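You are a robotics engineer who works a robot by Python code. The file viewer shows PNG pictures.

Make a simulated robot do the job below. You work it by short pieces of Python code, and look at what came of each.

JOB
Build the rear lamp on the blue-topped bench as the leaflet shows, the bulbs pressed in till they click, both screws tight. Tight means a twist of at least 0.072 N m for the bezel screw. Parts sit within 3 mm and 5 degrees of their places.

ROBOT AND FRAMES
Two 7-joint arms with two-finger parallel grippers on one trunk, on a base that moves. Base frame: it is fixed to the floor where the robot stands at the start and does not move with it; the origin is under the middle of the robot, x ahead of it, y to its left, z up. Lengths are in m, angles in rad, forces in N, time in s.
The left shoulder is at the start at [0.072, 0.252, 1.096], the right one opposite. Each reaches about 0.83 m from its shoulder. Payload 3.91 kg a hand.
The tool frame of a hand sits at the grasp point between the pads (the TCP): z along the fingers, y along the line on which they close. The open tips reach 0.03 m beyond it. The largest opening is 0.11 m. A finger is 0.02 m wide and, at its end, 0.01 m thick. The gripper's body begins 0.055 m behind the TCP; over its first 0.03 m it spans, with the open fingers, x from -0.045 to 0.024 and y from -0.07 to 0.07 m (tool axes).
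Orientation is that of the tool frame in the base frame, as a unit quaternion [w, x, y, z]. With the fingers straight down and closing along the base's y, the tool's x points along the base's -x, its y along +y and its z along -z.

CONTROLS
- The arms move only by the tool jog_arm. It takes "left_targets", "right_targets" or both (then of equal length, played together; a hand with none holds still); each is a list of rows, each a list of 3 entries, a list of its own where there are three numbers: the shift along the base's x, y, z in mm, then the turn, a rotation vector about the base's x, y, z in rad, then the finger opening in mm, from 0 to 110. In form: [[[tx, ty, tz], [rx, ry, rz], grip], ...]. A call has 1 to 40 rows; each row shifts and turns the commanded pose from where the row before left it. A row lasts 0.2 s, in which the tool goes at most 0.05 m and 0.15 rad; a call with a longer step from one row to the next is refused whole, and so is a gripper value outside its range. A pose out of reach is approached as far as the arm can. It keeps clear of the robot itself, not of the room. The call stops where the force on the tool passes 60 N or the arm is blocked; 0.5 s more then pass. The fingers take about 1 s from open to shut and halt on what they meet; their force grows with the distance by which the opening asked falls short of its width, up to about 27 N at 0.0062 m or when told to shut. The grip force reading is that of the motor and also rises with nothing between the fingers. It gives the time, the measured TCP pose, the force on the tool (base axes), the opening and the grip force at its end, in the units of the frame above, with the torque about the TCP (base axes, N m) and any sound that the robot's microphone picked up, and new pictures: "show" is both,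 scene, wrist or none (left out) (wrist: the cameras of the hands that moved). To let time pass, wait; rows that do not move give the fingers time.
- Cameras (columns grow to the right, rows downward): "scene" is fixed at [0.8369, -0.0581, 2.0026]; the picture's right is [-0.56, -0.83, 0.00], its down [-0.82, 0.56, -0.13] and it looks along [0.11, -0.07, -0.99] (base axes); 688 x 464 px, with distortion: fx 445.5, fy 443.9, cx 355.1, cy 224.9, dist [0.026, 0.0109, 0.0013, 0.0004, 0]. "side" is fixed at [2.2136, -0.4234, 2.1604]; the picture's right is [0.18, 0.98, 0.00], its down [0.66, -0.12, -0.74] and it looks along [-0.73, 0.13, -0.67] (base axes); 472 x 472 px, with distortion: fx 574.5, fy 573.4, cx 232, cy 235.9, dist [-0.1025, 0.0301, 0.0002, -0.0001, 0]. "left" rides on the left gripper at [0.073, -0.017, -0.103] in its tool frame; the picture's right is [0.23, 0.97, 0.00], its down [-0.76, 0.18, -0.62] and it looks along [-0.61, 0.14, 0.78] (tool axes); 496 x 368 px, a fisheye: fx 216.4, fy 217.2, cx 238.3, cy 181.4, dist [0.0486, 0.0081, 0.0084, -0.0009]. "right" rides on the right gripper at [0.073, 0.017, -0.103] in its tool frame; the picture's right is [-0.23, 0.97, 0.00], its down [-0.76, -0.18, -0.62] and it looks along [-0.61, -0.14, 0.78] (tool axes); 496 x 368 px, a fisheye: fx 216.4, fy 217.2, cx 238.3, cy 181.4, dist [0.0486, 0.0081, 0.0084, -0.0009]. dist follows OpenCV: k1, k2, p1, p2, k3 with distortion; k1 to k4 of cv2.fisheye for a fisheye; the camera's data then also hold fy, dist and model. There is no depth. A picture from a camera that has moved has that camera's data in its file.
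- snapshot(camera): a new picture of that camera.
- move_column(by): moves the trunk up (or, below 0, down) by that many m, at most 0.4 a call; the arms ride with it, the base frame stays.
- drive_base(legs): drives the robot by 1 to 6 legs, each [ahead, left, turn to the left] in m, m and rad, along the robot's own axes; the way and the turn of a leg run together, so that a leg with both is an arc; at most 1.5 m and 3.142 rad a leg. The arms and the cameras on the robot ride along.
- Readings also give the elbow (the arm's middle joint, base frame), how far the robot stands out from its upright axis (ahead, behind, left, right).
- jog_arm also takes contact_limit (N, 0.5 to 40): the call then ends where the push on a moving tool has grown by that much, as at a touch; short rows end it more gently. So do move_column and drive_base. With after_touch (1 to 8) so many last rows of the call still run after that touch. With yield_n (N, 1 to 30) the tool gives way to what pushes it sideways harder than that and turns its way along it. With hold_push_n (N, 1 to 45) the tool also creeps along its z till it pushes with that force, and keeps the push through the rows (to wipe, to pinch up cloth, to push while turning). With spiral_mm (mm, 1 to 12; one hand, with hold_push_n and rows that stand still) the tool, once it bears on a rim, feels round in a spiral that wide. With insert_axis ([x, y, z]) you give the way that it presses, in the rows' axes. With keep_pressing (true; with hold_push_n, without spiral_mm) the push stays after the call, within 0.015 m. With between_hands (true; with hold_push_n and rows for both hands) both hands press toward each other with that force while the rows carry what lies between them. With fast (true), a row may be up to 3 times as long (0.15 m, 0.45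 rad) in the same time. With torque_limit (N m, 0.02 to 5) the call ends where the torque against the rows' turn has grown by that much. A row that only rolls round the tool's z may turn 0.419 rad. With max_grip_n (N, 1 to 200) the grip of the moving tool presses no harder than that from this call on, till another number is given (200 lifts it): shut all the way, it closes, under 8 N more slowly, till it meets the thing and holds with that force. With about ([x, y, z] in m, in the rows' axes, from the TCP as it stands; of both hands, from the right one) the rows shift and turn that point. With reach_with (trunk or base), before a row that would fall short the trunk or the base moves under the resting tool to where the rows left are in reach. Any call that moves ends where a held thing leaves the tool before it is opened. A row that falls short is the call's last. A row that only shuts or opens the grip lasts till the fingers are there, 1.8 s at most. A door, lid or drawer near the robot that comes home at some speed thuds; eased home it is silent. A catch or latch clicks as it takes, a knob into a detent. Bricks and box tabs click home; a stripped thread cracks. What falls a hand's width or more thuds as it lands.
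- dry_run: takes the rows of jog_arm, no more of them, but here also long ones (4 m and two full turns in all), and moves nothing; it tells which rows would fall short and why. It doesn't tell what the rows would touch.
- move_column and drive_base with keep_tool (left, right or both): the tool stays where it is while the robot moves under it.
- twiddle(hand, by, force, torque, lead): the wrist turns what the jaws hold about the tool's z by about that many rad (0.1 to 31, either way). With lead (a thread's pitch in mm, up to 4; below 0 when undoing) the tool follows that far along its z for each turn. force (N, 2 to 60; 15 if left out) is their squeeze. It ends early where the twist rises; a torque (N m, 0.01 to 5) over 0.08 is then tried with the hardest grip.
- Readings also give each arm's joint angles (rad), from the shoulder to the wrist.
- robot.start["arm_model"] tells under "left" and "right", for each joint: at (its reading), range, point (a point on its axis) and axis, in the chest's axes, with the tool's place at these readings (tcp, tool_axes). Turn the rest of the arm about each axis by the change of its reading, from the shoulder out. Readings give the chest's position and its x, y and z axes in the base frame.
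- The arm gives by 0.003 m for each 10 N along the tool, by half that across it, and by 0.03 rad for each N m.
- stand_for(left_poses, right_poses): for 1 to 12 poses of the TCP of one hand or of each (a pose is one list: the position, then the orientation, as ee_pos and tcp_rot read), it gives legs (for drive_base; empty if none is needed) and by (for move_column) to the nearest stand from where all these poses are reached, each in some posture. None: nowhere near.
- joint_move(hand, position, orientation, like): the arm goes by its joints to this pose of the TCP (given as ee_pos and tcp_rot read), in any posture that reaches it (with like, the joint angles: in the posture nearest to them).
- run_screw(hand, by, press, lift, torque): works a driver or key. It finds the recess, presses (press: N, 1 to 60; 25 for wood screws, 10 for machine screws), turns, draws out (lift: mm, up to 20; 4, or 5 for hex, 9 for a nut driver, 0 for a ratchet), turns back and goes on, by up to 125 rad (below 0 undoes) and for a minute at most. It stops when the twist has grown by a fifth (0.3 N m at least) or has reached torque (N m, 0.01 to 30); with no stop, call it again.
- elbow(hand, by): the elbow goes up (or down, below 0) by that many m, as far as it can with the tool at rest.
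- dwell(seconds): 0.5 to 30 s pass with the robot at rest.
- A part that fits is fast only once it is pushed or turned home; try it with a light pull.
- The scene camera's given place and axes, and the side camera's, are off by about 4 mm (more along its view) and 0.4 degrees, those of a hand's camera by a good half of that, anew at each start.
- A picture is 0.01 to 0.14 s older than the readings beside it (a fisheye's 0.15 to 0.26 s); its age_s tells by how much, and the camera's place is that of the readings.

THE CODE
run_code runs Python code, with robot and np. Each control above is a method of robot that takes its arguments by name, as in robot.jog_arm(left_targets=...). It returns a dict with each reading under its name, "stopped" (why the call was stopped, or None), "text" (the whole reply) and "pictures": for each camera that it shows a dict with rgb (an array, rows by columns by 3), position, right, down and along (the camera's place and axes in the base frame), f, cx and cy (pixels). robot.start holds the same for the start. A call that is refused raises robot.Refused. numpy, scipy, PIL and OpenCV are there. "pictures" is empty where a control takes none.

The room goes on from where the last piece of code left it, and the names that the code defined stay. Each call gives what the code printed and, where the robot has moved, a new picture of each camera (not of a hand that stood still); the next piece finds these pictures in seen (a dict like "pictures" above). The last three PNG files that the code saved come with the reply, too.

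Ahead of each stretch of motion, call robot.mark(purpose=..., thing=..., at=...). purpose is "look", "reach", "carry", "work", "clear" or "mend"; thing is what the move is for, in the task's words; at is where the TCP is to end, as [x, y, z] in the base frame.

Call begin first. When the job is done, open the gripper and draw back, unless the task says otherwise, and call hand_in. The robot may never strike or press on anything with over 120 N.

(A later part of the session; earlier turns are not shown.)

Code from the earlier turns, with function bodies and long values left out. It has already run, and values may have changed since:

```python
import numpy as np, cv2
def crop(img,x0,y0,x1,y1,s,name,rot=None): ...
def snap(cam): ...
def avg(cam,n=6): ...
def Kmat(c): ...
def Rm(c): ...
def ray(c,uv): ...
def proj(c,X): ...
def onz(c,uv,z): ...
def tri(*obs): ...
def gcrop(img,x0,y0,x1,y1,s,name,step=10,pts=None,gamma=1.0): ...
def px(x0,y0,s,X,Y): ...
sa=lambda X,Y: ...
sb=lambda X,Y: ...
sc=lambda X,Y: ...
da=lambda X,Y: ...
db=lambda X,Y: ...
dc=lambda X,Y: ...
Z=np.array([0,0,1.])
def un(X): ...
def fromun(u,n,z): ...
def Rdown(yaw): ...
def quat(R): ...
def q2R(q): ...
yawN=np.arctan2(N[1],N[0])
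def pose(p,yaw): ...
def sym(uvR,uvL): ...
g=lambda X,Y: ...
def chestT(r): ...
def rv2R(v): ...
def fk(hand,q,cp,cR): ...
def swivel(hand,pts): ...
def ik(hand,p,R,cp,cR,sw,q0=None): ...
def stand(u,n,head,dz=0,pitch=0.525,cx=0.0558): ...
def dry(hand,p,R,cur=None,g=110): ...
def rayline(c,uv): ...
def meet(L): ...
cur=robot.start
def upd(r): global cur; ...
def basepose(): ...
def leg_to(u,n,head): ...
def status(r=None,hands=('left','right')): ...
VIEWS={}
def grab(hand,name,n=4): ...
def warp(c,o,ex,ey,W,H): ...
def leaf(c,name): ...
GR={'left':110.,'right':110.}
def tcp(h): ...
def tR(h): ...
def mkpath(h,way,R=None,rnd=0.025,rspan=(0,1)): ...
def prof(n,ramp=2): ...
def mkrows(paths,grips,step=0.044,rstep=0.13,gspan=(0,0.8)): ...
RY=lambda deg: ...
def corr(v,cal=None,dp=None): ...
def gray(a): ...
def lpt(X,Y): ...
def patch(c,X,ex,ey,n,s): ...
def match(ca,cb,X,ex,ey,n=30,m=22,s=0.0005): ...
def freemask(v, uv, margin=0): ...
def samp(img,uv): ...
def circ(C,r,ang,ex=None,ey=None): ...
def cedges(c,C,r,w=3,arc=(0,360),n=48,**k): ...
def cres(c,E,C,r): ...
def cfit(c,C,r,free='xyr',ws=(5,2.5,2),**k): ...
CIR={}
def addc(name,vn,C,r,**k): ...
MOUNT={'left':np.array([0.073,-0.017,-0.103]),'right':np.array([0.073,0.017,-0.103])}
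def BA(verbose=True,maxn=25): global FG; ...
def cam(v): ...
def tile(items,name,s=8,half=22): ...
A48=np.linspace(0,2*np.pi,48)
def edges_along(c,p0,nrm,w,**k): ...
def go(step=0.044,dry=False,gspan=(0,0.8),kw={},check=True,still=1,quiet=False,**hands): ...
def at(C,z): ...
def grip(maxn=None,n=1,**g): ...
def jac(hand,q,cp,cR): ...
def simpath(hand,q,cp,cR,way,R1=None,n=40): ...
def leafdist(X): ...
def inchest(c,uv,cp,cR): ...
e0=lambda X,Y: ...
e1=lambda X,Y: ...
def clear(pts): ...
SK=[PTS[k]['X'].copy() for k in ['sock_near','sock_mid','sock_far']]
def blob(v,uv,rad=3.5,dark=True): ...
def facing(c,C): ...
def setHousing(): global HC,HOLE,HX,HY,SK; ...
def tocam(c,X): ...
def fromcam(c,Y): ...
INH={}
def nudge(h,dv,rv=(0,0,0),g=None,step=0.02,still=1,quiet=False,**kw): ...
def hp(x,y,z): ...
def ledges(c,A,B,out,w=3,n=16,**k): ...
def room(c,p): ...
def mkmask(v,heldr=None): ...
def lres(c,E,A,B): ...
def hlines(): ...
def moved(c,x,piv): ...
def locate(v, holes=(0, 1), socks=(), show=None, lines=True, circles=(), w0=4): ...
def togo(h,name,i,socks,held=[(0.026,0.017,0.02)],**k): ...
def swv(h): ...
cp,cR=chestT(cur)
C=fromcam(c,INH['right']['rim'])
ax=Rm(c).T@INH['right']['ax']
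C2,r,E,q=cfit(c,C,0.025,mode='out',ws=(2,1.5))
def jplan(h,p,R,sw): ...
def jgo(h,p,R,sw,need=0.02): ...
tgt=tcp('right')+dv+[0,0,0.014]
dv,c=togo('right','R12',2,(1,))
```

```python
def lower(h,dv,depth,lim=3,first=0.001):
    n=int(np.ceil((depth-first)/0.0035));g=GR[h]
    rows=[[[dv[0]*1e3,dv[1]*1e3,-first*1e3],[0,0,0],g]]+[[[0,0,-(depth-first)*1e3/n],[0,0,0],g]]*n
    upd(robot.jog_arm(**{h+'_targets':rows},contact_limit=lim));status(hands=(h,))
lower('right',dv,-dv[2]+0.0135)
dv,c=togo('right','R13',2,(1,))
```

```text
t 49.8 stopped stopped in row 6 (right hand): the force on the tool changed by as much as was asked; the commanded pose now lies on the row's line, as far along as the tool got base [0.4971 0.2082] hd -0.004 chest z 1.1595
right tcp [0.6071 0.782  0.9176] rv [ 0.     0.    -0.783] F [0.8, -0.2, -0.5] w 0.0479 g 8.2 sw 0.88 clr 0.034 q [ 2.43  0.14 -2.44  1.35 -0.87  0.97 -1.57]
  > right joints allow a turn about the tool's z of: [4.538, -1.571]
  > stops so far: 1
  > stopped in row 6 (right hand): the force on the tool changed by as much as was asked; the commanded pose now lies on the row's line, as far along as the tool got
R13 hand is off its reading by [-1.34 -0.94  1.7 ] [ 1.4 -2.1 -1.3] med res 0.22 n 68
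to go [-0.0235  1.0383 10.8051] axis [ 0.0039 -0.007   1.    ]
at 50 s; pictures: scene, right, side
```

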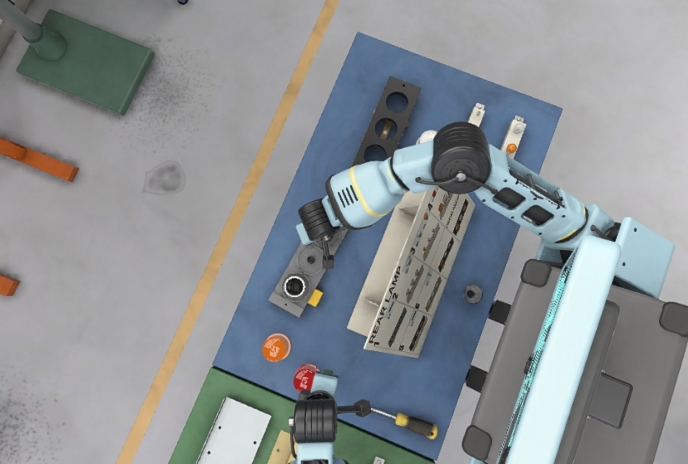

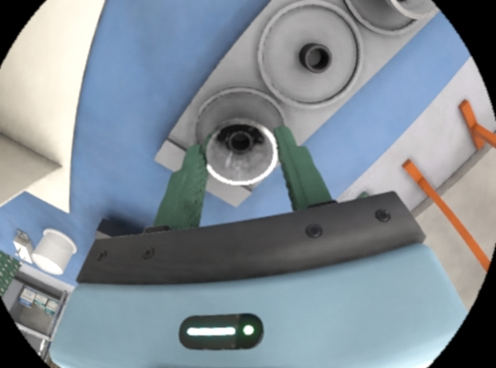

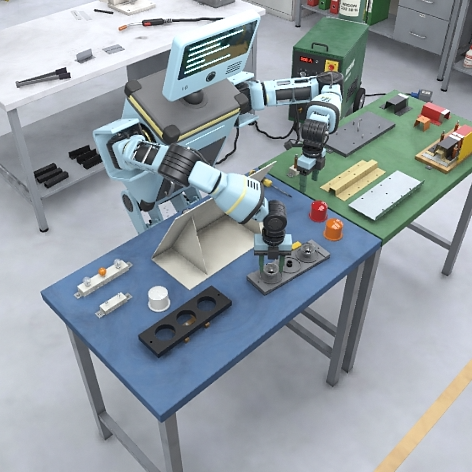

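```python
robot.mark(purpose='clear',thing='reflector',at=fromun(0.70,0.66,1.2).tolist())
grip(right=64)
print('lift clr',[round(clear(fk('right',ik('right',at(SK[2],z),RY(-45),*chestT(cur),sw,cur['right_joint angles'])[0],*chestT(cur))[2]),3) for z,sw in [(0.95,0.75),(1.0,0.6),(1.05,0.45),(1.1,0.3),(1.15,0.12)]])
def st(u,n=0.205,hd=0): return stand(u,n,yawN+hd,0.064,0.425,0.037)
QS={'left':[2.0,0.17,-1.68,1.11,1.61,-1.46,0.95],'right':[2.43,0.14,-2.44,1.35,-0.87,0.97,-1.57]}
TG=[('holeN',at(HOLE[0],0.925)),('near',at(SK[0],0.92)),('mid',at(SK[1],0.92)),('far',at(SK[2],0.92)),('holeF',at(HOLE[1],0.925))]
for h,us,sws in [('left',[0.5,0.56,0.62,0.68,0.74],[0.08,0.8]),('right',[0.36,0.42,0.48,0.54],[0.8])]:
    for u in us:
        cp,cR=st(u);s=''
        for nm,p in TG:
            s+=' %s:'%nm
            for sw in sws:
                q,e=ik(h,p,RY(0 if h=='left' else -45),cp,cR,sw,QS[h]);s+=(' %.3f'%clear(fk(h,q,cp,cR)[2]) if e<0.001 else '   x  ')
        print(h,u,s)
```

```text
t 50.3 stopped None base [0.4971 0.2082] hd -0.004 chest z 1.1595
right tcp [0.6071 0.782  0.9176] rv [ 0.     0.    -0.783] F [-0.3, 0.0, -0.8] w 0.0643 g 0.1 sw 0.88 clr 0.034 q [ 2.43  0.14 -2.44  1.35 -0.87  0.97 -1.57]
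  > right joints allow a turn about the tool's z of: [4.538, -1.571]
  > stops so far: 1
lift clr [np.float64(0.045), np.float64(0.065), np.float64(0.084), np.float64(0.089), np.float64(0.084)]
left 0.5  holeN: 0.078 0.074 near: 0.047 0.046 mid: 0.007 0.018 far: -0.031   x   holeF:   x     x  
left 0.56  holeN: 0.070 0.068 near: 0.042 0.045 mid: 0.010 0.029 far: -0.021 0.014 holeF: -0.029 -0.001
left 0.62  holeN: 0.057 0.059 near: 0.031 0.041 mid: 0.006 0.033 far: -0.018 0.026 holeF: -0.037 0.020
left 0.68  holeN: 0.039 0.048 near: 0.016 0.034 mid: -0.003 0.033 far: -0.019 0.031 holeF: -0.036 0.029
left 0.74  holeN: 0.018 0.034 near: -0.003 0.027 mid: -0.016 0.031 far: -0.022 0.032 holeF: -0.032 0.033
right 0.36  holeN: 0.034 near: 0.035 mid: 0.033 far: 0.026 holeF: 0.024
right 0.42  holeN: 0.023 near: 0.030 mid: 0.034 far: 0.030 holeF: 0.029
right 0.48  holeN:   x   near: 0.019 mid: 0.031 far: 0.032 holeF: 0.032
right 0.54  holeN:   x   near:   x   mid: 0.023 far: 0.031 holeF: 0.033
at 50 s; pictures: scene, right, side
```

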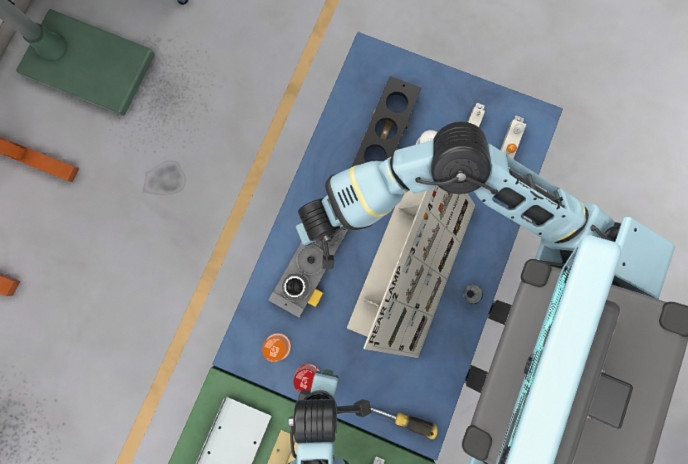

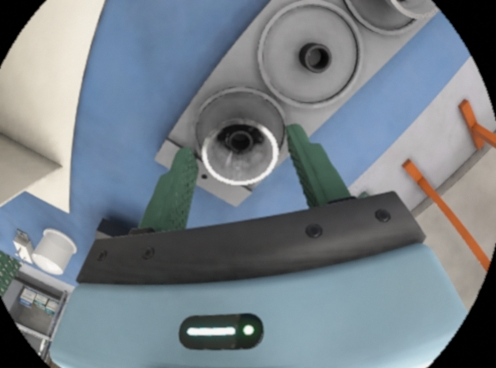

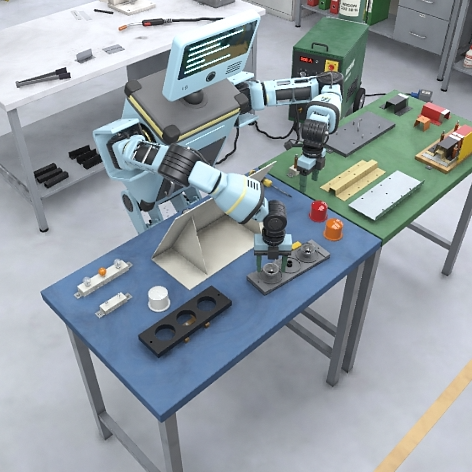

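```python
go(right=dict(way=[at(tcp('right'),1.05),fromun(0.62,0.76,1.18),fromun(0.664,0.56,1.19)],R=RY(-45),g=72,rnd=0.02),still=0)
for n in [0.13,0.10,0.07]:
    nn=0.384-n+0.208
    print(n,end=' ');go(dry=True,right=dict(way=[fromun(0.664,nn,1.1),fromun(0.664,nn,0.903)],R=RY(-45)))
```

```text
t 53.4 stopped None base [0.4971 0.2082] hd -0.004 chest z 1.169
right tcp [0.6622 0.5598 1.1911] rv [ 0.001  0.002 -0.787] F [0.9, -0.6, -0.3] w 0.0722 g 0.1 sw 0.24 clr 0.187 q [ 2.72  0.74 -1.66  2.07 -0.92  1.66 -1.02]
  > right joints allow a turn about the tool's z of: [4.014, -2.094]
  > stops so far: 1
0.13 11 rows: right hand would fall short: row 5, 6, 7, 8, 9, 10 (row 5: joint 4 at its end (1 is at the shoulder); short by 0.031 m and 0.0 rad; the last pose is in reach with the trunk moved by 0.05 m; with reach_with the robot looks for a place from which the rows are in reach)
0.1 11 rows: right hand would fall short: row 6, 7, 8, 9 (row 6: joint 4 at its end (1 is at the shoulder); short by 0.03 m and 0.0 rad; the last pose is in reach with the trunk moved by 0.05 m; with reach_with the robot looks for a place from which the rows are in reach)
0.07 10 rows: every row is in reach
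at 53 s; pictures: scene, right, side
```

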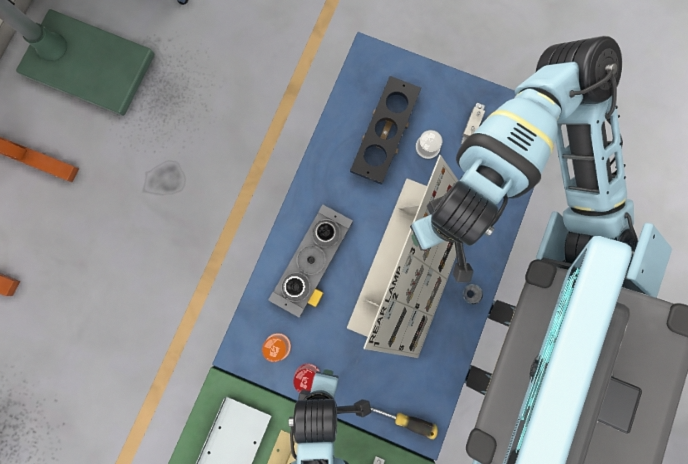

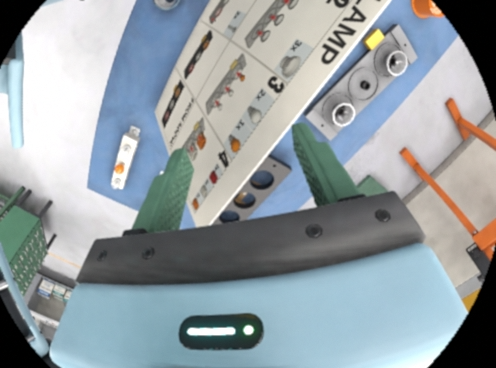

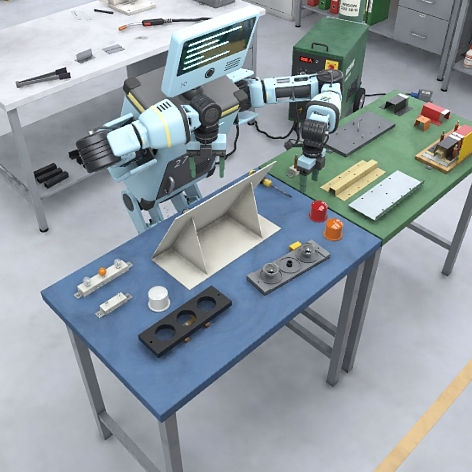

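```python
R14=grab('right','R14')
robot.mark(purpose='reach',thing='reflector',at=at(CIR['rM']['C'],0.903).tolist())
upd(robot.drive_base(legs=[leg_to(0.435,0.05,yawN)]));status()
s=snap('scene');s['hand']='scene';print('reflector now',un(cfit(corr(s),CIR['rM']['C'],0.025,mode='out',ws=(2,1.5))[0]))
go(right=dict(way=[at(CIR['rM']['C'],1.05),at(CIR['rM']['C'],0.94)],R=RY(-45),g=70),still=2)
R15=grab('right','R15');C,r,E,q=cfit(corr(R15),CIR['rM']['C'],0.025,mode='out',ws=(3,2,1.5));print(un(C),r,q)
def camtcp(v):
    V=VIEWS[v];return V['position']-V['R']@MOUNT[V['hand']]
print('offset',un(C-camtcp('R15')))
```

```text
t 55.4 stopped None base [0.4379 0.0497] hd -0.000 chest z 1.1693
left tcp [0.2051 0.4838 0.9945] rv [-0.003  0.003  0.174] F [0.1, -0.6, -0.6] w 0.0716 g 0.0 sw 0.09 clr 0.195 q [ 2.18  0.92 -1.71  2.08  1.67 -1.52  1.32]
right tcp [0.5994 0.4048 1.1924] rv [ 0.     0.    -0.779] F [0.8, 0.2, -0.2] w 0.0722 g 0.0 sw 0.24 clr 0.265 q [ 2.72  0.74 -1.66  2.07 -0.92  1.66 -1.03]
  > stops so far: 1
reflector now [0.6023 0.3842 0.8843]
t 57.6 stopped None base [0.4378 0.0495] hd -0.000 chest z 1.1598
right tcp [0.6033 0.3829 0.9377] rv [-0.001 -0.004 -0.789] F [0.7, 0.7, 0.1] w 0.0702 g 0.0 sw 0.31 clr 0.143 q [ 2.35  0.75 -2.02  2.41 -1.56  1.25 -0.75]
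  > right joints allow a turn about the tool's z of: [3.665, -2.269]
  > stops so far: 1
[0.6007 0.3851 0.8843] 0.02489325185461352 (45, 47, 0.22)
offset [-0.0022  0.002  -0.0532]
at 58 s; pictures: scene, right, left, side
```

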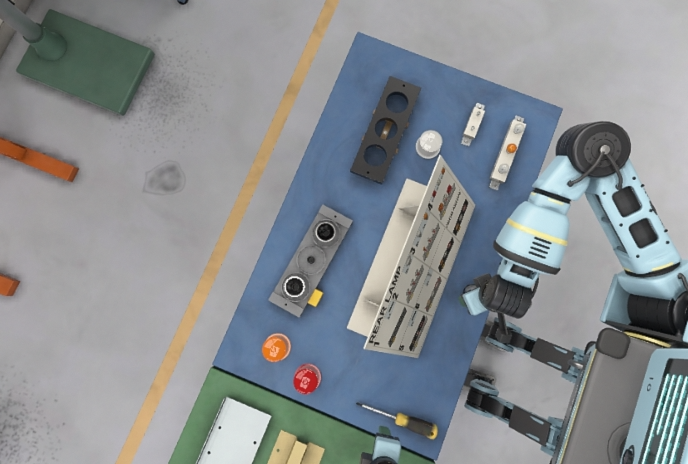

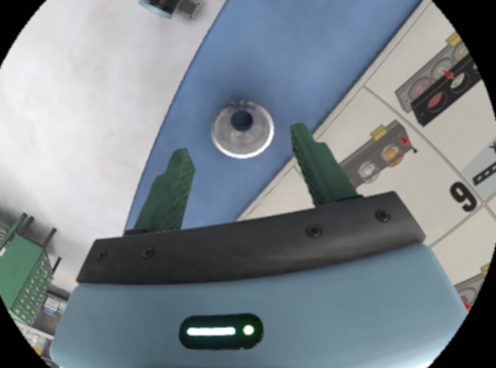

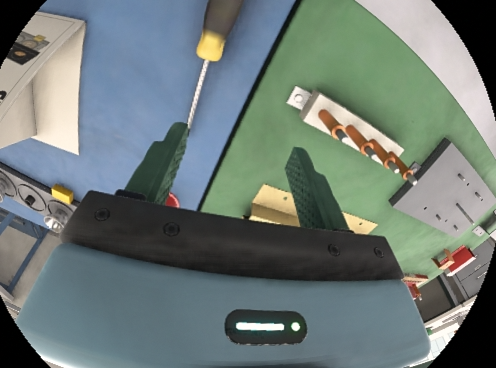

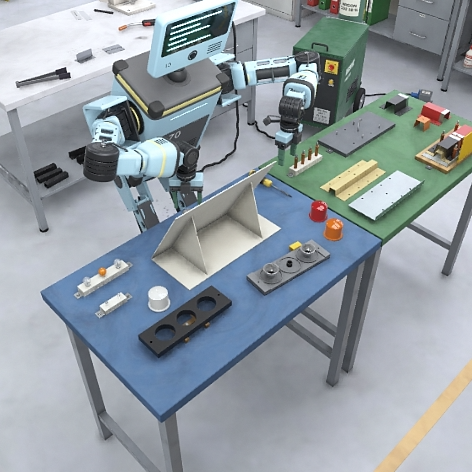

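```python
L13=grab('left','L13')
nudge('right',fromun(-0.0016,0.0015,-0.0345),g=64,still=0)
grip(maxn=10,n=1,right=0)
R16=grab('right','R16');c=corr(R16);C,r,E,q=cfit(c,at(CIR['rM']['C'],0.885),0.025,mode='out',ws=(3,2,1.5));print(un(C),r,q,un(C-camtcp('R16')))
INH['right']=dict(rim=tocam(c,C),ax=Rm(c)@Z)
assert 0.045<cur['right_gripper_width']<0.052 and cur['right_grip_force']>6
robot.mark(purpose='carry',thing='reflector',at=at(SK[1],0.916).tolist())
go(right=dict(way=[at(tcp('right'),1.0),fromun(0.58,0.47,1.18),fromun(0.535,0.62,1.195)],R=RY(-45)),still=0)
upd(robot.drive_base(legs=[leg_to(0.435,0.203,yawN)]));status()
```

```text
t 58.4 stopped None base [0.4378 0.0495] hd -0.000 chest z 1.1549
right tcp [0.6005 0.3872 0.9042] rv [-0.001 -0.004 -0.789] F [-0.3, 0.7, -0.1] w 0.0642 g 0.0 sw 0.34 clr 0.123 q [ 2.31  0.72 -2.08  2.39 -1.65  1.2  -0.72]
  > right joints allow a turn about the tool's z of: [3.665, -2.269]
  > stops so far: 1
t 60.3 stopped None base [0.4378 0.0495] hd -0.000 chest z 1.1549
right tcp [0.6004 0.3868 0.9043] rv [-0.001 -0.004 -0.789] F [0.3, 0.6, 0.2] w 0.0482 g 8.3 sw 0.34 clr 0.123 q [ 2.31  0.72 -2.08  2.39 -1.65  1.2  -0.72]
  > right joints allow a turn about the tool's z of: [3.665, -2.269]
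  > stops so far: 1
[0.6    0.3849 0.885 ] 0.024914524496220905 (45, 46, 0.33) [-0.0012 -0.0001 -0.0191]
t 63.4 stopped None base [0.4378 0.0495] hd -0.000 chest z 1.1641
right tcp [0.5358 0.6203 1.1946] rv [ 0.001  0.002 -0.781] F [0.0, 0.8, 0.3] w 0.0482 g 8.0 sw 0.30 clr 0.178 q [ 2.52  0.24 -1.75  1.08 -1.1   1.76 -1.53]
  > right joints allow a turn about the tool's z of: [4.712, -1.396]
  > stops so far: 1
t 68.3 stopped stopped in leg 1: the robot was blocked (the scanner: something stands in the base's way); the commanded pose is now the measured one base [0.4364 0.1431] hd 0.007 chest z 1.1645
left tcp [0.2025 0.5744 0.9963] rv [-0.002  0.001  0.174] F [-0.1, -0.2, 1.0] w 0.0716 g 0.1 sw 0.14 clr 0.168 q [ 2.27  0.92 -1.79  2.09  1.71 -1.48  1.32]
right tcp [0.5345 0.7124 1.194 ] rv [ 0.001  0.002 -0.781] F [0.2, -0.2, 1.1] w 0.0482 g 8.0 sw 0.30 clr 0.157 q [ 2.52  0.24 -1.75  1.08 -1.11  1.76 -1.53]
  > stops so far: 2
  > stopped in leg 1: the robot was blocked (the scanner: something stands in the base's way); the commanded pose is now the measured one
at 68 s; pictures: scene, right, left, side
```

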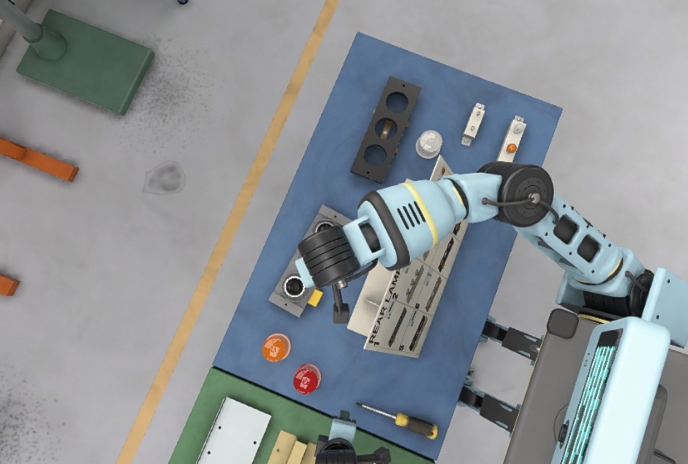

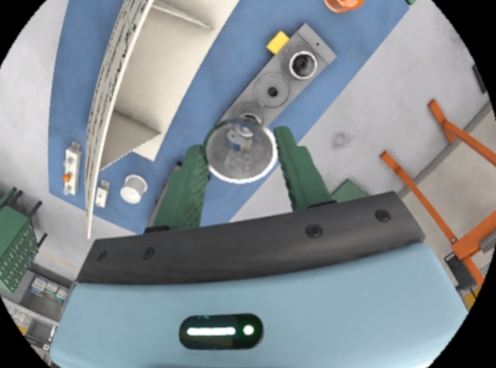

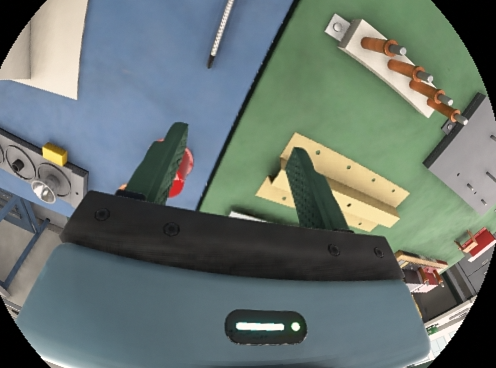

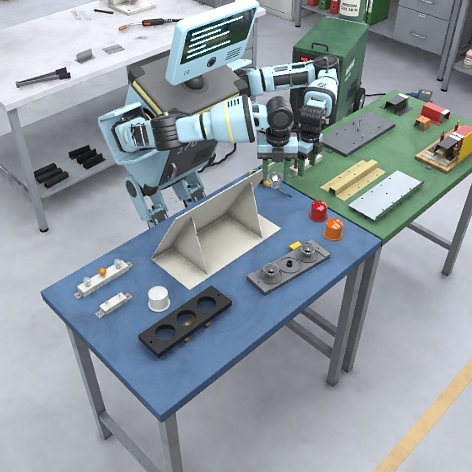

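```python
print('back-left leg foot',un(onz(cam('D0'),(331,381),0)),un(onz(cam('D0'),(337,380),0)),'front right',un(onz(cam('D0'),(104,439),0)),un(onz(cam('D0'),(111,436),0)))
def st(u,n=0.205,hd=0): return stand(u,n,yawN+hd,0.06,0.43,0.038)
def best(h,p,R,cp,cR,q0):
    q,e=ik(h,p,R,cp,cR,1.1,q0);smax=swivel(h,fk(h,q,cp,cR)[2])
    if e>0.001: 
        q,e=ik(h,p,R,cp,cR,0.5,q0)
        if e>0.001: return '     x      '
        smax=0.62
    q,e=ik(h,p,R,cp,cR,smax-0.15,q);return '%.3f@%.2f'%(clear(fk(h,q,cp,cR)[2]),smax-0.15)
for (u,n,hd) in [(0.53,0.27,0),(0.515,0.245,0.15),(0.505,0.222,0.3),(0.49,0.2,0.45),(0.475,0.177,0.6)]:
    cp,cR=st(u,n,hd);print((u,n,hd),' '.join('%s:%s'%(nm,best('right',p,RY(-45),cp,cR,QS['right'])) for nm,p in TG))
    s=''
    for nm,p in [('b3',(0.933,0.418,0.92)),('b1',(1.05,0.418,0.92)),('s1',(1.053,0.529,0.91)),('wl',(0.927,0.62,0.91)),('bz',(0.92,0.74,0.91))]:
        q,e=ik('right',fromun(*p),RY(-60),cp,cR,0.1,[2,1,-1.5,2,-1.5,1.5,-0.8]);s+=' %s e%.3f c%.3f'%(nm,e,clear(fk('right',q,cp,cR)[2]))+(str(q.round(1)) if nm=='b3' else '')
    print('    ',s)
for (u,n,hd) in [(0.53,0.27,0),(0.58,0.27,0),(0.63,0.27,0),(0.56,0.222,-0.3)]:
    cp,cR=st(u,n,hd);print('L',(u,n,hd),' '.join('%s:%.3f|%s'%(nm,clear(fk('left',ik('left',p,RY(0),cp,cR,0.08,QS['left'])[0],cp,cR)[2]),best('left',p,RY(0),cp,cR,QS['left'])) for nm,p in TG))
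```

```text
back-left leg foot [0.2387 0.8654 0.    ] [0.2154 0.8808 0.    ] front right [1.1285 0.4024 0.    ] [1.0995 0.4109 0.    ]
(0.53, 0.27, 0) holeN:-0.003@0.47 near:0.053@0.95 mid:0.066@0.95 far:0.066@0.90 holeF:0.063@0.83
      b3 e0.057 c0.161[ 2.   2.2 -1.8  2.5 -1.6  1.5 -1.8] b1 e0.000 c0.196 s1 e0.000 c0.188 wl e0.000 c0.057 bz e0.000 c0.085
(0.515, 0.245, 0.15) holeN:0.048@0.95 near:0.062@0.94 mid:0.073@0.87 far:0.067@0.76 holeF:0.059@0.68
      b3 e0.045 c0.161[ 2.   2.4 -1.8  2.5 -1.6  1.5 -1.9] b1 e0.000 c0.186 s1 e0.000 c0.186 wl e0.000 c0.057 bz e0.000 c0.080
(0.505, 0.222, 0.3) holeN:0.053@0.88 near:0.059@0.84 mid:0.062@0.74 far:0.059@0.61 holeF:0.049@0.51
      b3 e0.032 c0.146[ 1.4  2.5 -1.7  2.5 -1.5  0.9 -1.9] b1 e0.008 c0.175 s1 e0.000 c0.175 wl e0.000 c0.057 bz e0.000 c0.075
(0.49, 0.2, 0.45) holeN:0.051@0.78 near:0.051@0.71 mid:0.048@0.58 far:0.035@0.42 holeF:0.041@0.47
      b3 e0.012 c0.138[ 0.7  2.5 -1.8  2.5 -1.3  0.1 -2.1] b1 e0.005 c0.167 s1 e0.000 c0.167 wl e0.000 c0.057 bz e0.000 c0.065
(0.475, 0.177, 0.6) holeN:0.043@0.64 near:0.038@0.55 mid:0.024@0.39 far:0.023@0.47 holeF:0.007@0.47
      b3 e0.005 c0.139[ 0.7  2.5 -2.1  2.4 -2.8 -0.1 -0.6] b1 e0.012 c0.162 s1 e0.004 c0.162 wl e0.000 c0.056 bz e0.000 c0.051
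L (0.53, 0.27, 0) holeN:0.103|0.099@0.83 near:0.081|0.080@0.89 mid:0.054|0.066@0.95 far:0.029|0.052@0.95 holeF:-0.014|0.040@0.79
L (0.58, 0.27, 0) holeN:0.094|0.094@0.76 near:0.073|0.077@0.83 mid:0.050|0.069@0.93 far:0.024|0.060@0.95 holeF:-0.012|0.053@0.95
L (0.63, 0.27, 0) holeN:0.083|0.086@0.69 near:0.062|0.071@0.76 mid:0.042|0.068@0.86 far:0.014|0.065@0.95 holeF:-0.015|0.061@0.95
L (0.56, 0.222, -0.3) holeN:0.101|0.102@0.54 near:0.082|0.085@0.61 mid:0.061|0.076@0.73 far:0.028|0.071@0.84 holeF:-0.003|0.066@0.90
at 68 s; pictures: none, as the robot has not moved
```

```python
def legs_via(*poses):
    global cur
    save=cur;L=[]
    for (u,n,hd) in poses:
        L.append(leg_to(u,n,yawN+hd));cur=dict(cur);cur['robot x, y, heading']=list(fromun(u,n,0)[:2])+[yawN+hd]
    cur=save;return L
L=legs_via((0.515,0.175,0.06),(0.52,0.24,0.12));print(L)
upd(robot.drive_base(legs=L));status()
```

```text
[[0.029260410774012643, -0.0796626972208108, 0.0532799191255946], [0.06429717904264934, -0.010823492813795669, 0.06000000000000005]]
t 70.9 stopped None base [0.5197 0.235 ] hd 0.114 chest z 1.1643
left tcp [0.2407 0.641  0.9969] rv [0.   0.   0.29] F [0.6, 0.1, 0.0] w 0.0716 g 0.2 sw 0.14 clr 0.135 q [ 2.27  0.92 -1.79  2.09  1.71 -1.48  1.32]
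right tcp [0.5541 0.8159 1.1952] rv [ 0.003  0.001 -0.666] F [-0.2, -0.1, 1.1] w 0.0482 g 8.0 sw 0.30 clr 0.102 q [ 2.52  0.24 -1.75  1.08 -1.11  1.76 -1.53]
  > stops so far: 2
at 71 s; pictures: scene, right, left, side
```

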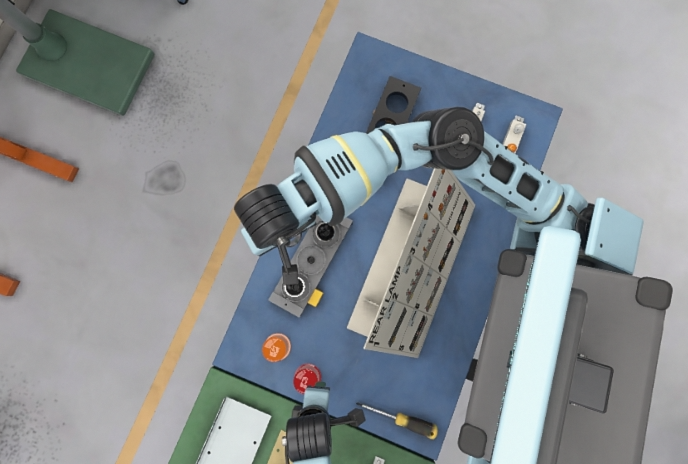

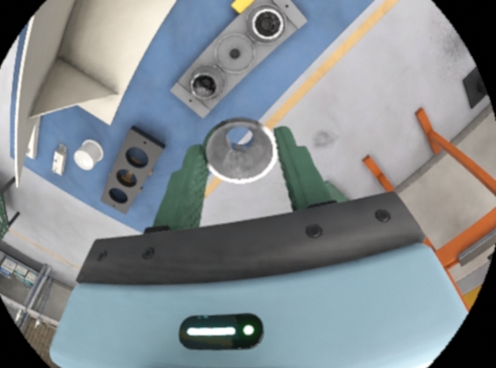

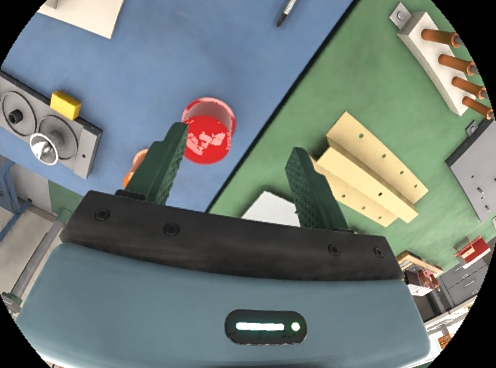

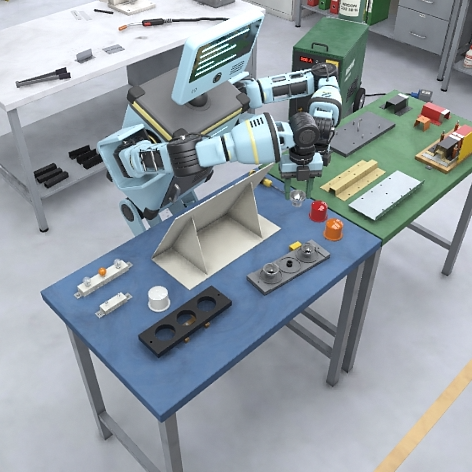

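```python
def pred(h,p,R,sw):
    cp,cR=chestT(cur);q,e=ik(h,p,R,cp,cR,sw,cur[h+'_joint angles']);pts=fk(h,q,cp,cR)[2];return round(clear(pts),3),pts[3][2],swivel(h,pts),e
def elbow_up(h,sw=1.1):
    c_,ez,s_,e=pred(h,tcp(h),tR(h),sw);by=ez-cur[h+'_elbow'][2]
    if by>0.015: upd(robot.elbow(hand=h,by=float(by)))
    status(hands=(h,))
print([pred('right',at(SK[1],z),RY(-45),sw)[0] for z,sw in [(1.06,0.1),(1.06,0.25),(0.92,0.5),(0.92,0.65)]])
go(right=dict(way=[at(SK[1],1.13),at(SK[1],1.06)],R=RY(-45)),still=0)
elbow_up('right')
R17=grab('right','R17');mkmask('R17',[(0.026,0.017,0.02)])
c=locate('R17',socks=(1,),show='a.png');C=fromcam(c,INH['right']['rim']);ax=Rm(c).T@INH['right']['ax'];dv=SK[1]-(C-0.03*ax);print('to go',un(dv)*1e3,'axis',un(ax))
C2,r,E,q=cfit(c,C,0.025,mode='out',ws=(2,1.5));print('slip',un(C2-C),r,q)
print(pred('right',at(SK[1],0.916),RY(-45),swv('right')-0.45))
```

```text
[np.float64(0.031), np.float64(0.053), np.float64(0.029), np.float64(0.048)]
t 72.4 stopped None base [0.5198 0.2353] hd 0.114 chest z 1.1716
right tcp [0.5299 0.7896 1.058 ] rv [-0.003  0.003 -0.783] F [-0.5, 0.5, -0.7] w 0.0482 g 8.1 sw 0.35 clr 0.070 q [ 2.35  0.3  -1.86  1.4  -1.2   1.47 -1.22]
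  > right joints allow a turn about the tool's z of: [4.538, -1.745]
  > stops so far: 2
t 74.1 stopped None base [0.5198 0.2353] hd 0.114 chest z 1.1724
right tcp [0.5297 0.7898 1.0579] rv [-0.003  0.003 -0.783] F [0.3, -0.5, 0.1] w 0.0482 g 8.1 sw 1.09 clr 0.139 q [ 2.72  0.03 -2.51  1.39 -0.54  1.09 -1.54]
  > stops so far: 2
R17 hand is off its reading by [-0.3  -1.23  0.73] [ 1.2  0.5 -0.6] med res 0.1 n 87
to go [   1.6714    1.0406 -130.186 ] axis [0.0074 0.0009 1.    ]
slip [0. 0. 0.] 0.024787859343504366 (46, 47, 0.3)
(np.float64(0.049), np.float64(1.242750155085287), np.float64(0.640156049432801), np.float64(1.1226247314045622e-11))
at 74 s; pictures: scene, right, side, a.png
```

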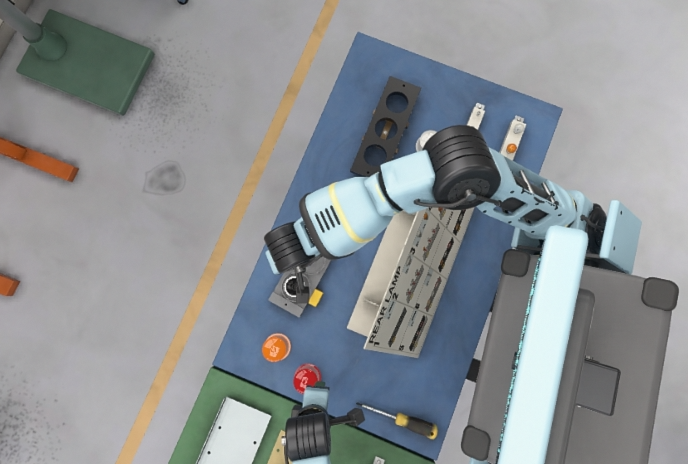

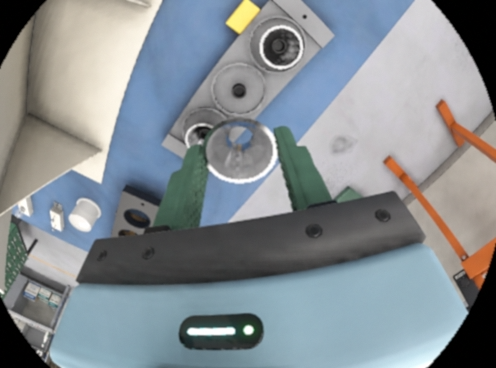

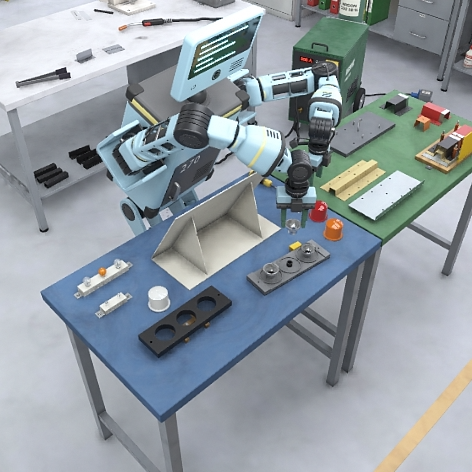

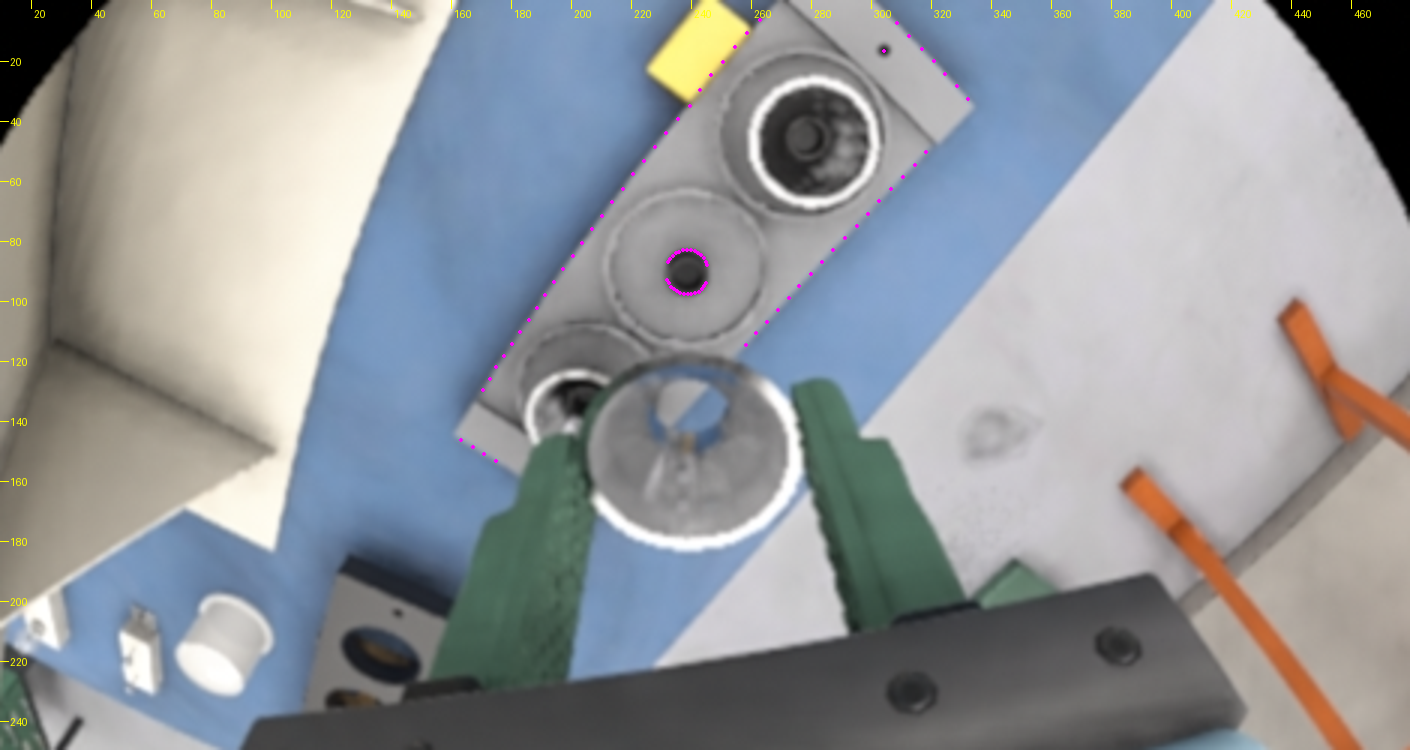

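```python
ZR=0.8981
RIM0,r0_,E,q=cfit(c,at(SK[0],ZR),0.025,mode='out',ws=(3,2,1.5));print('rim0',un(RIM0-SK[0]),r0_,q)
nudge('right',dv+[0,0,0.005],step=0.04,still=2)
CK=dict(mode='out',n=36)
dv,c=togo('right','R18',1,(),show='a.png',circles=[(RIM0,r0_,CK)])
gcrop(VIEWS['R18']['rgb'],195,105,285,195,8,'b.png',pts=np.r_[proj(c,circ(SK[1],0.0089,A48)),proj(c,circ(SK[1]-dv,0.0097,A48[::2]))])
```

```text
rim0 [0.0008 0.0004 0.0174] 0.025428924285218736 (48, 48, 0.15)
t 75.8 stopped None base [0.5198 0.2353] hd 0.114 chest z 1.1771
right tcp [0.5288 0.7928 0.935 ] rv [-0.004  0.001 -0.783] F [0.0, 0.2, 0.6] w 0.0482 g 8.2 sw 0.75 clr 0.069 q [ 2.34  0.15 -2.31  1.4  -1.02  1.02 -1.29]
  > right joints allow a turn about the tool's z of: [4.363, -1.745]
  > stops so far: 2
R18 hand is off its reading by [ 0.16 -1.96  1.29] [ 2.1 -1.  -1.2] med res 0.11 n 83
to go [ 0.3489 -0.7517 -5.1969] axis [ 0.0075 -0.0001  1.    ]
at 76 s; pictures: scene, right, side, a.png, b.png
```

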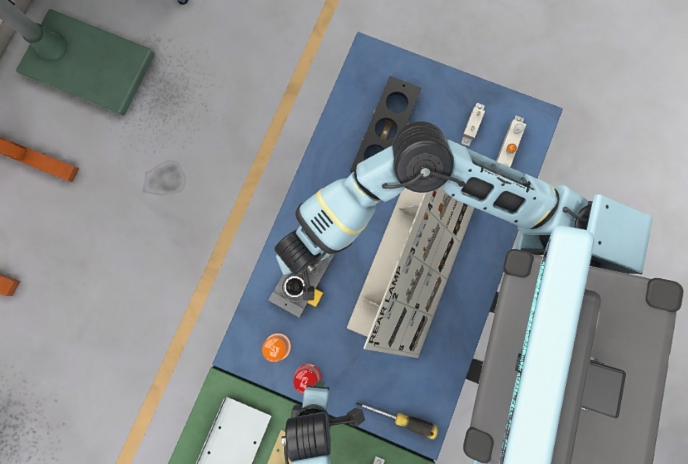

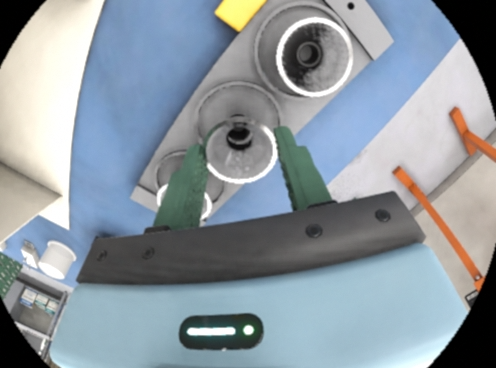

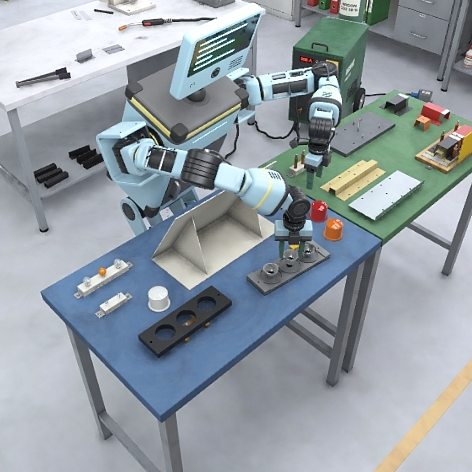

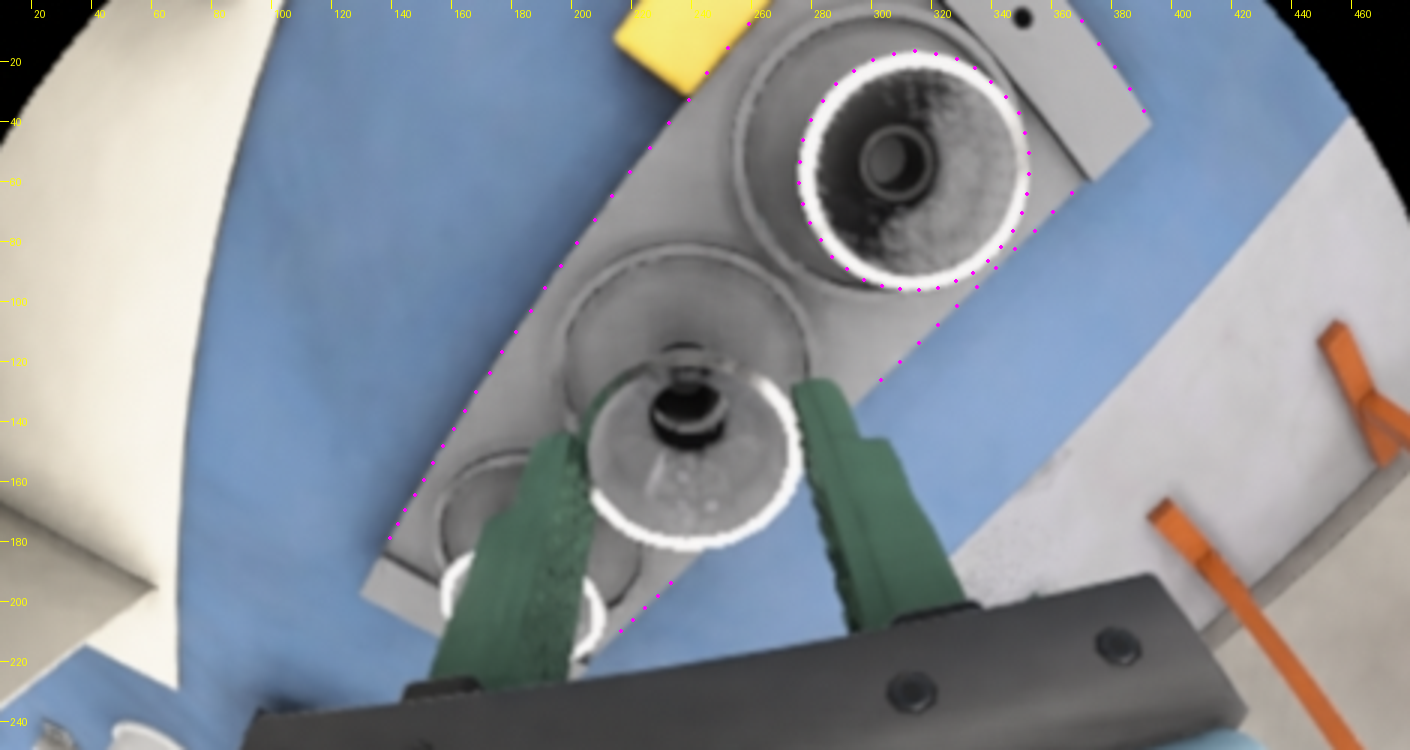

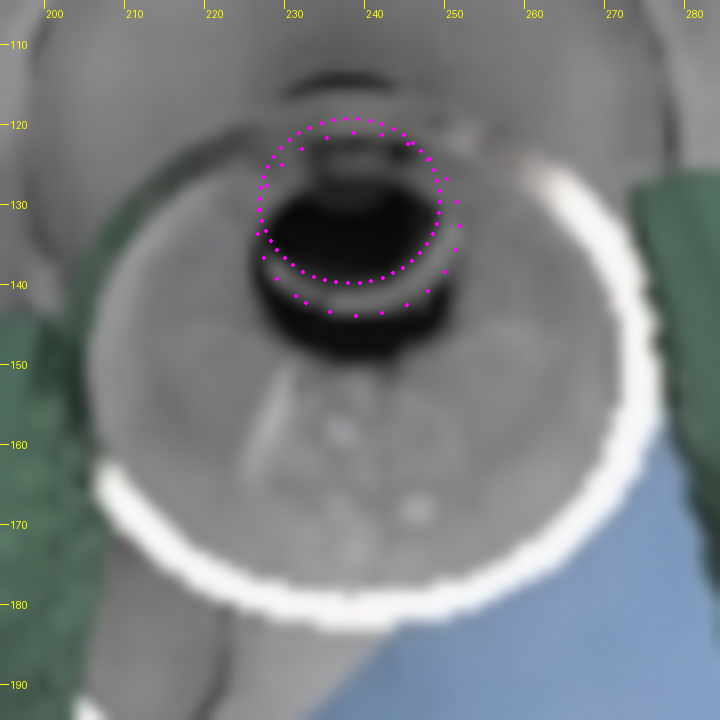

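```python
lower('right',dv*0.7,-dv[2]+0.0132)
dv,c=togo('right','R19',1,(),circles=[(RIM0,r0_,CK)])
```

```text
t 77.1 stopped stopped in row 4 (right hand): the force on the tool changed by as much as was asked; the commanded pose now lies on the row's line, as far along as the tool got base [0.5197 0.2352] hd 0.114 chest z 1.1746
right tcp [0.5306 0.7911 0.9269] rv [-0.004  0.001 -0.781] F [-0.5, 0.6, 0.1] w 0.048 g 8.5 sw 0.71 clr 0.062 q [ 2.33  0.17 -2.27  1.42 -1.06  1.04 -1.27]
  > right joints allow a turn about the tool's z of: [4.363, -1.745]
  > stops so far: 2
  > stopped in row 4 (right hand): the force on the tool changed by as much as was asked; the commanded pose now lies on the row's line, as far along as the tool got
R19 hand is off its reading by [ 0.62 -0.24  4.44] [ 4.4 -1.7  1.3] med res 0.13 n 84
to go [-0.1925  0.076  -2.3125] axis [ 0.0064 -0.0019  1.    ]
at 77 s; pictures: scene, right, side
```

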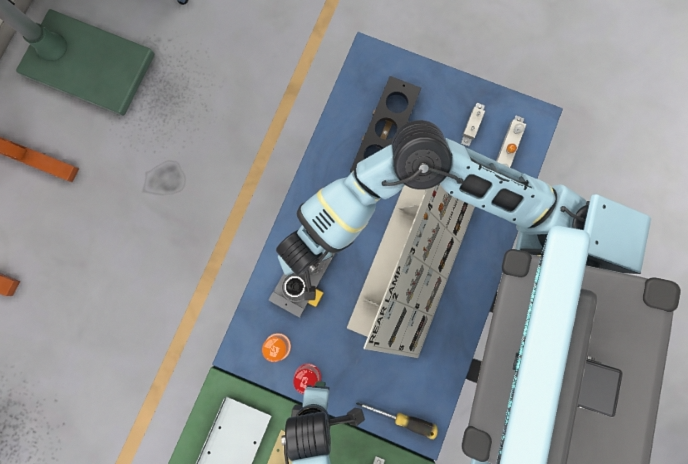

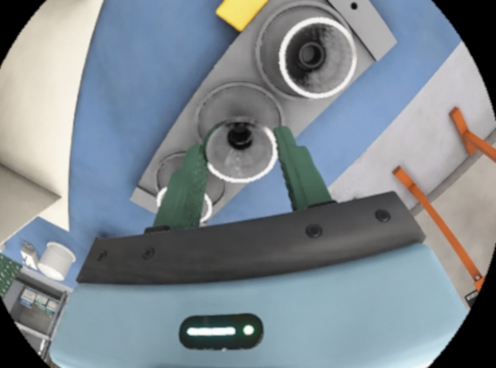

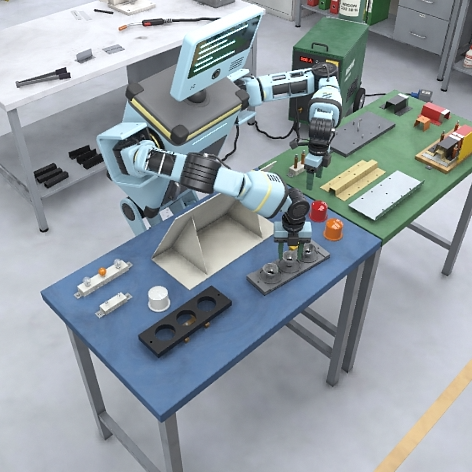

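```python
upd(robot.dwell(seconds=0.5));status(hands=('right',))
dv,c=togo('right','R20',1,(),circles=[(RIM0,r0_,CK)])
C=fromcam(c,INH['right']['rim']);C2,r,E,q=cfit(c,C,0.025,mode='out',ws=(2,1.5));print('slip',un(C2-C),r,q)
gcrop(VIEWS['R20']['rgb'],195,105,285,195,9,'b.png',pts=np.r_[proj(c,circ(SK[1],0.0089,A48)),proj(c,circ(C,0.025,A48))],gamma=0.7)
```

```text
t 77.6 stopped None base [0.5198 0.2353] hd 0.114 chest z 1.1746
right tcp [0.5307 0.7914 0.9273] rv [-0.005 -0.003 -0.787] F [-0.5, 0.6, -0.9] w 0.0481 g 7.8 sw 0.71 clr 0.063 q [ 2.33  0.17 -2.27  1.42 -1.06  1.04 -1.26]
  > stops so far: 2
R20 hand is off its reading by [ 0.4 -2.6  0.6] [ 1.8 -1.8 -2.5] med res 0.1 n 83
to go [-0.5704  1.1849  0.6197] axis [ 0.0058 -0.0007  1.    ]
slip [-0.0004 -0.0002  0.    ] 0.024752432537678778 (44, 47, 0.35)
at 78 s; pictures: scene, side, b.png
```

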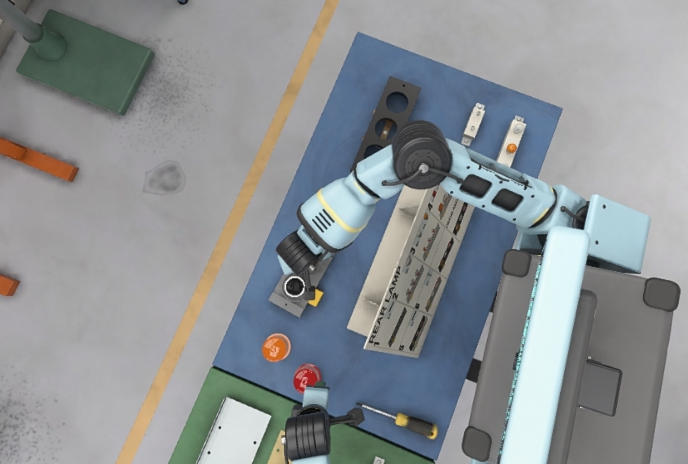

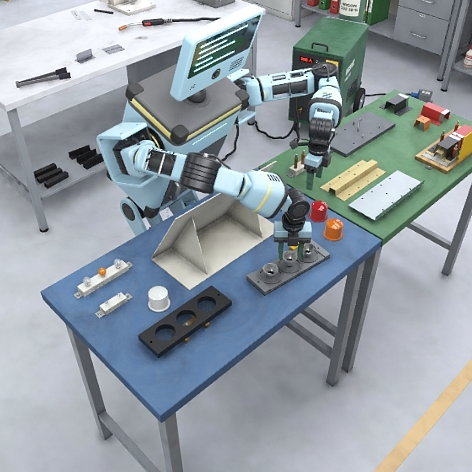

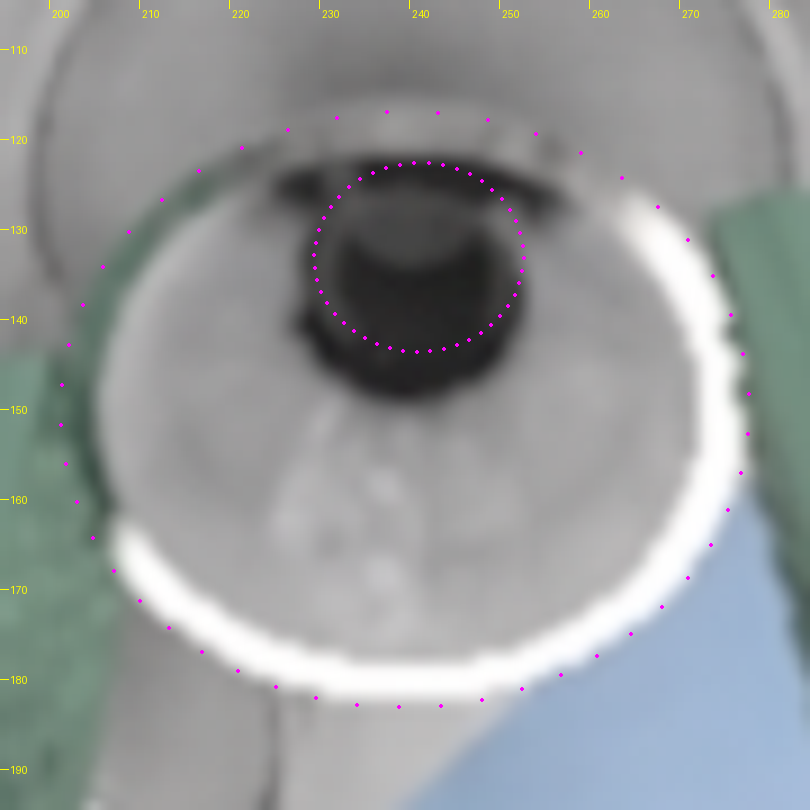

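```python
rows=[[[dv[0]*850,dv[1]*850,0.3],[0,0,0],0],[[0,0,0],[0,0,0],0]]+[[[0,0,-2.5],[0,0,0],0]]*5+[[[0,0,0],[0,0,0],0]]
upd(robot.jog_arm(right_targets=rows,contact_limit=3));status(hands=('right',))
```

```text
t 79.2 stopped stopped in row 5 (right hand): the force on the tool changed by as much as was asked; the commanded pose now lies on the row's line, as far along as the tool got base [0.5197 0.2352] hd 0.114 chest z 1.1722
right tcp [0.5296 0.7928 0.9251] rv [-0.005 -0.003 -0.789] F [0.3, 0.2, -0.4] w 0.0481 g 8.8 sw 0.67 clr 0.056 q [ 2.31  0.18 -2.24  1.41 -1.1   1.07 -1.25]
  > right joints allow a turn about the tool's z of: [4.363, -1.745]
  > stops so far: 2
  > stopped in row 5 (right hand): the force on the tool changed by as much as was asked; the commanded pose now lies on the row's line, as far along as the tool got
at 79 s; pictures: scene, side
```

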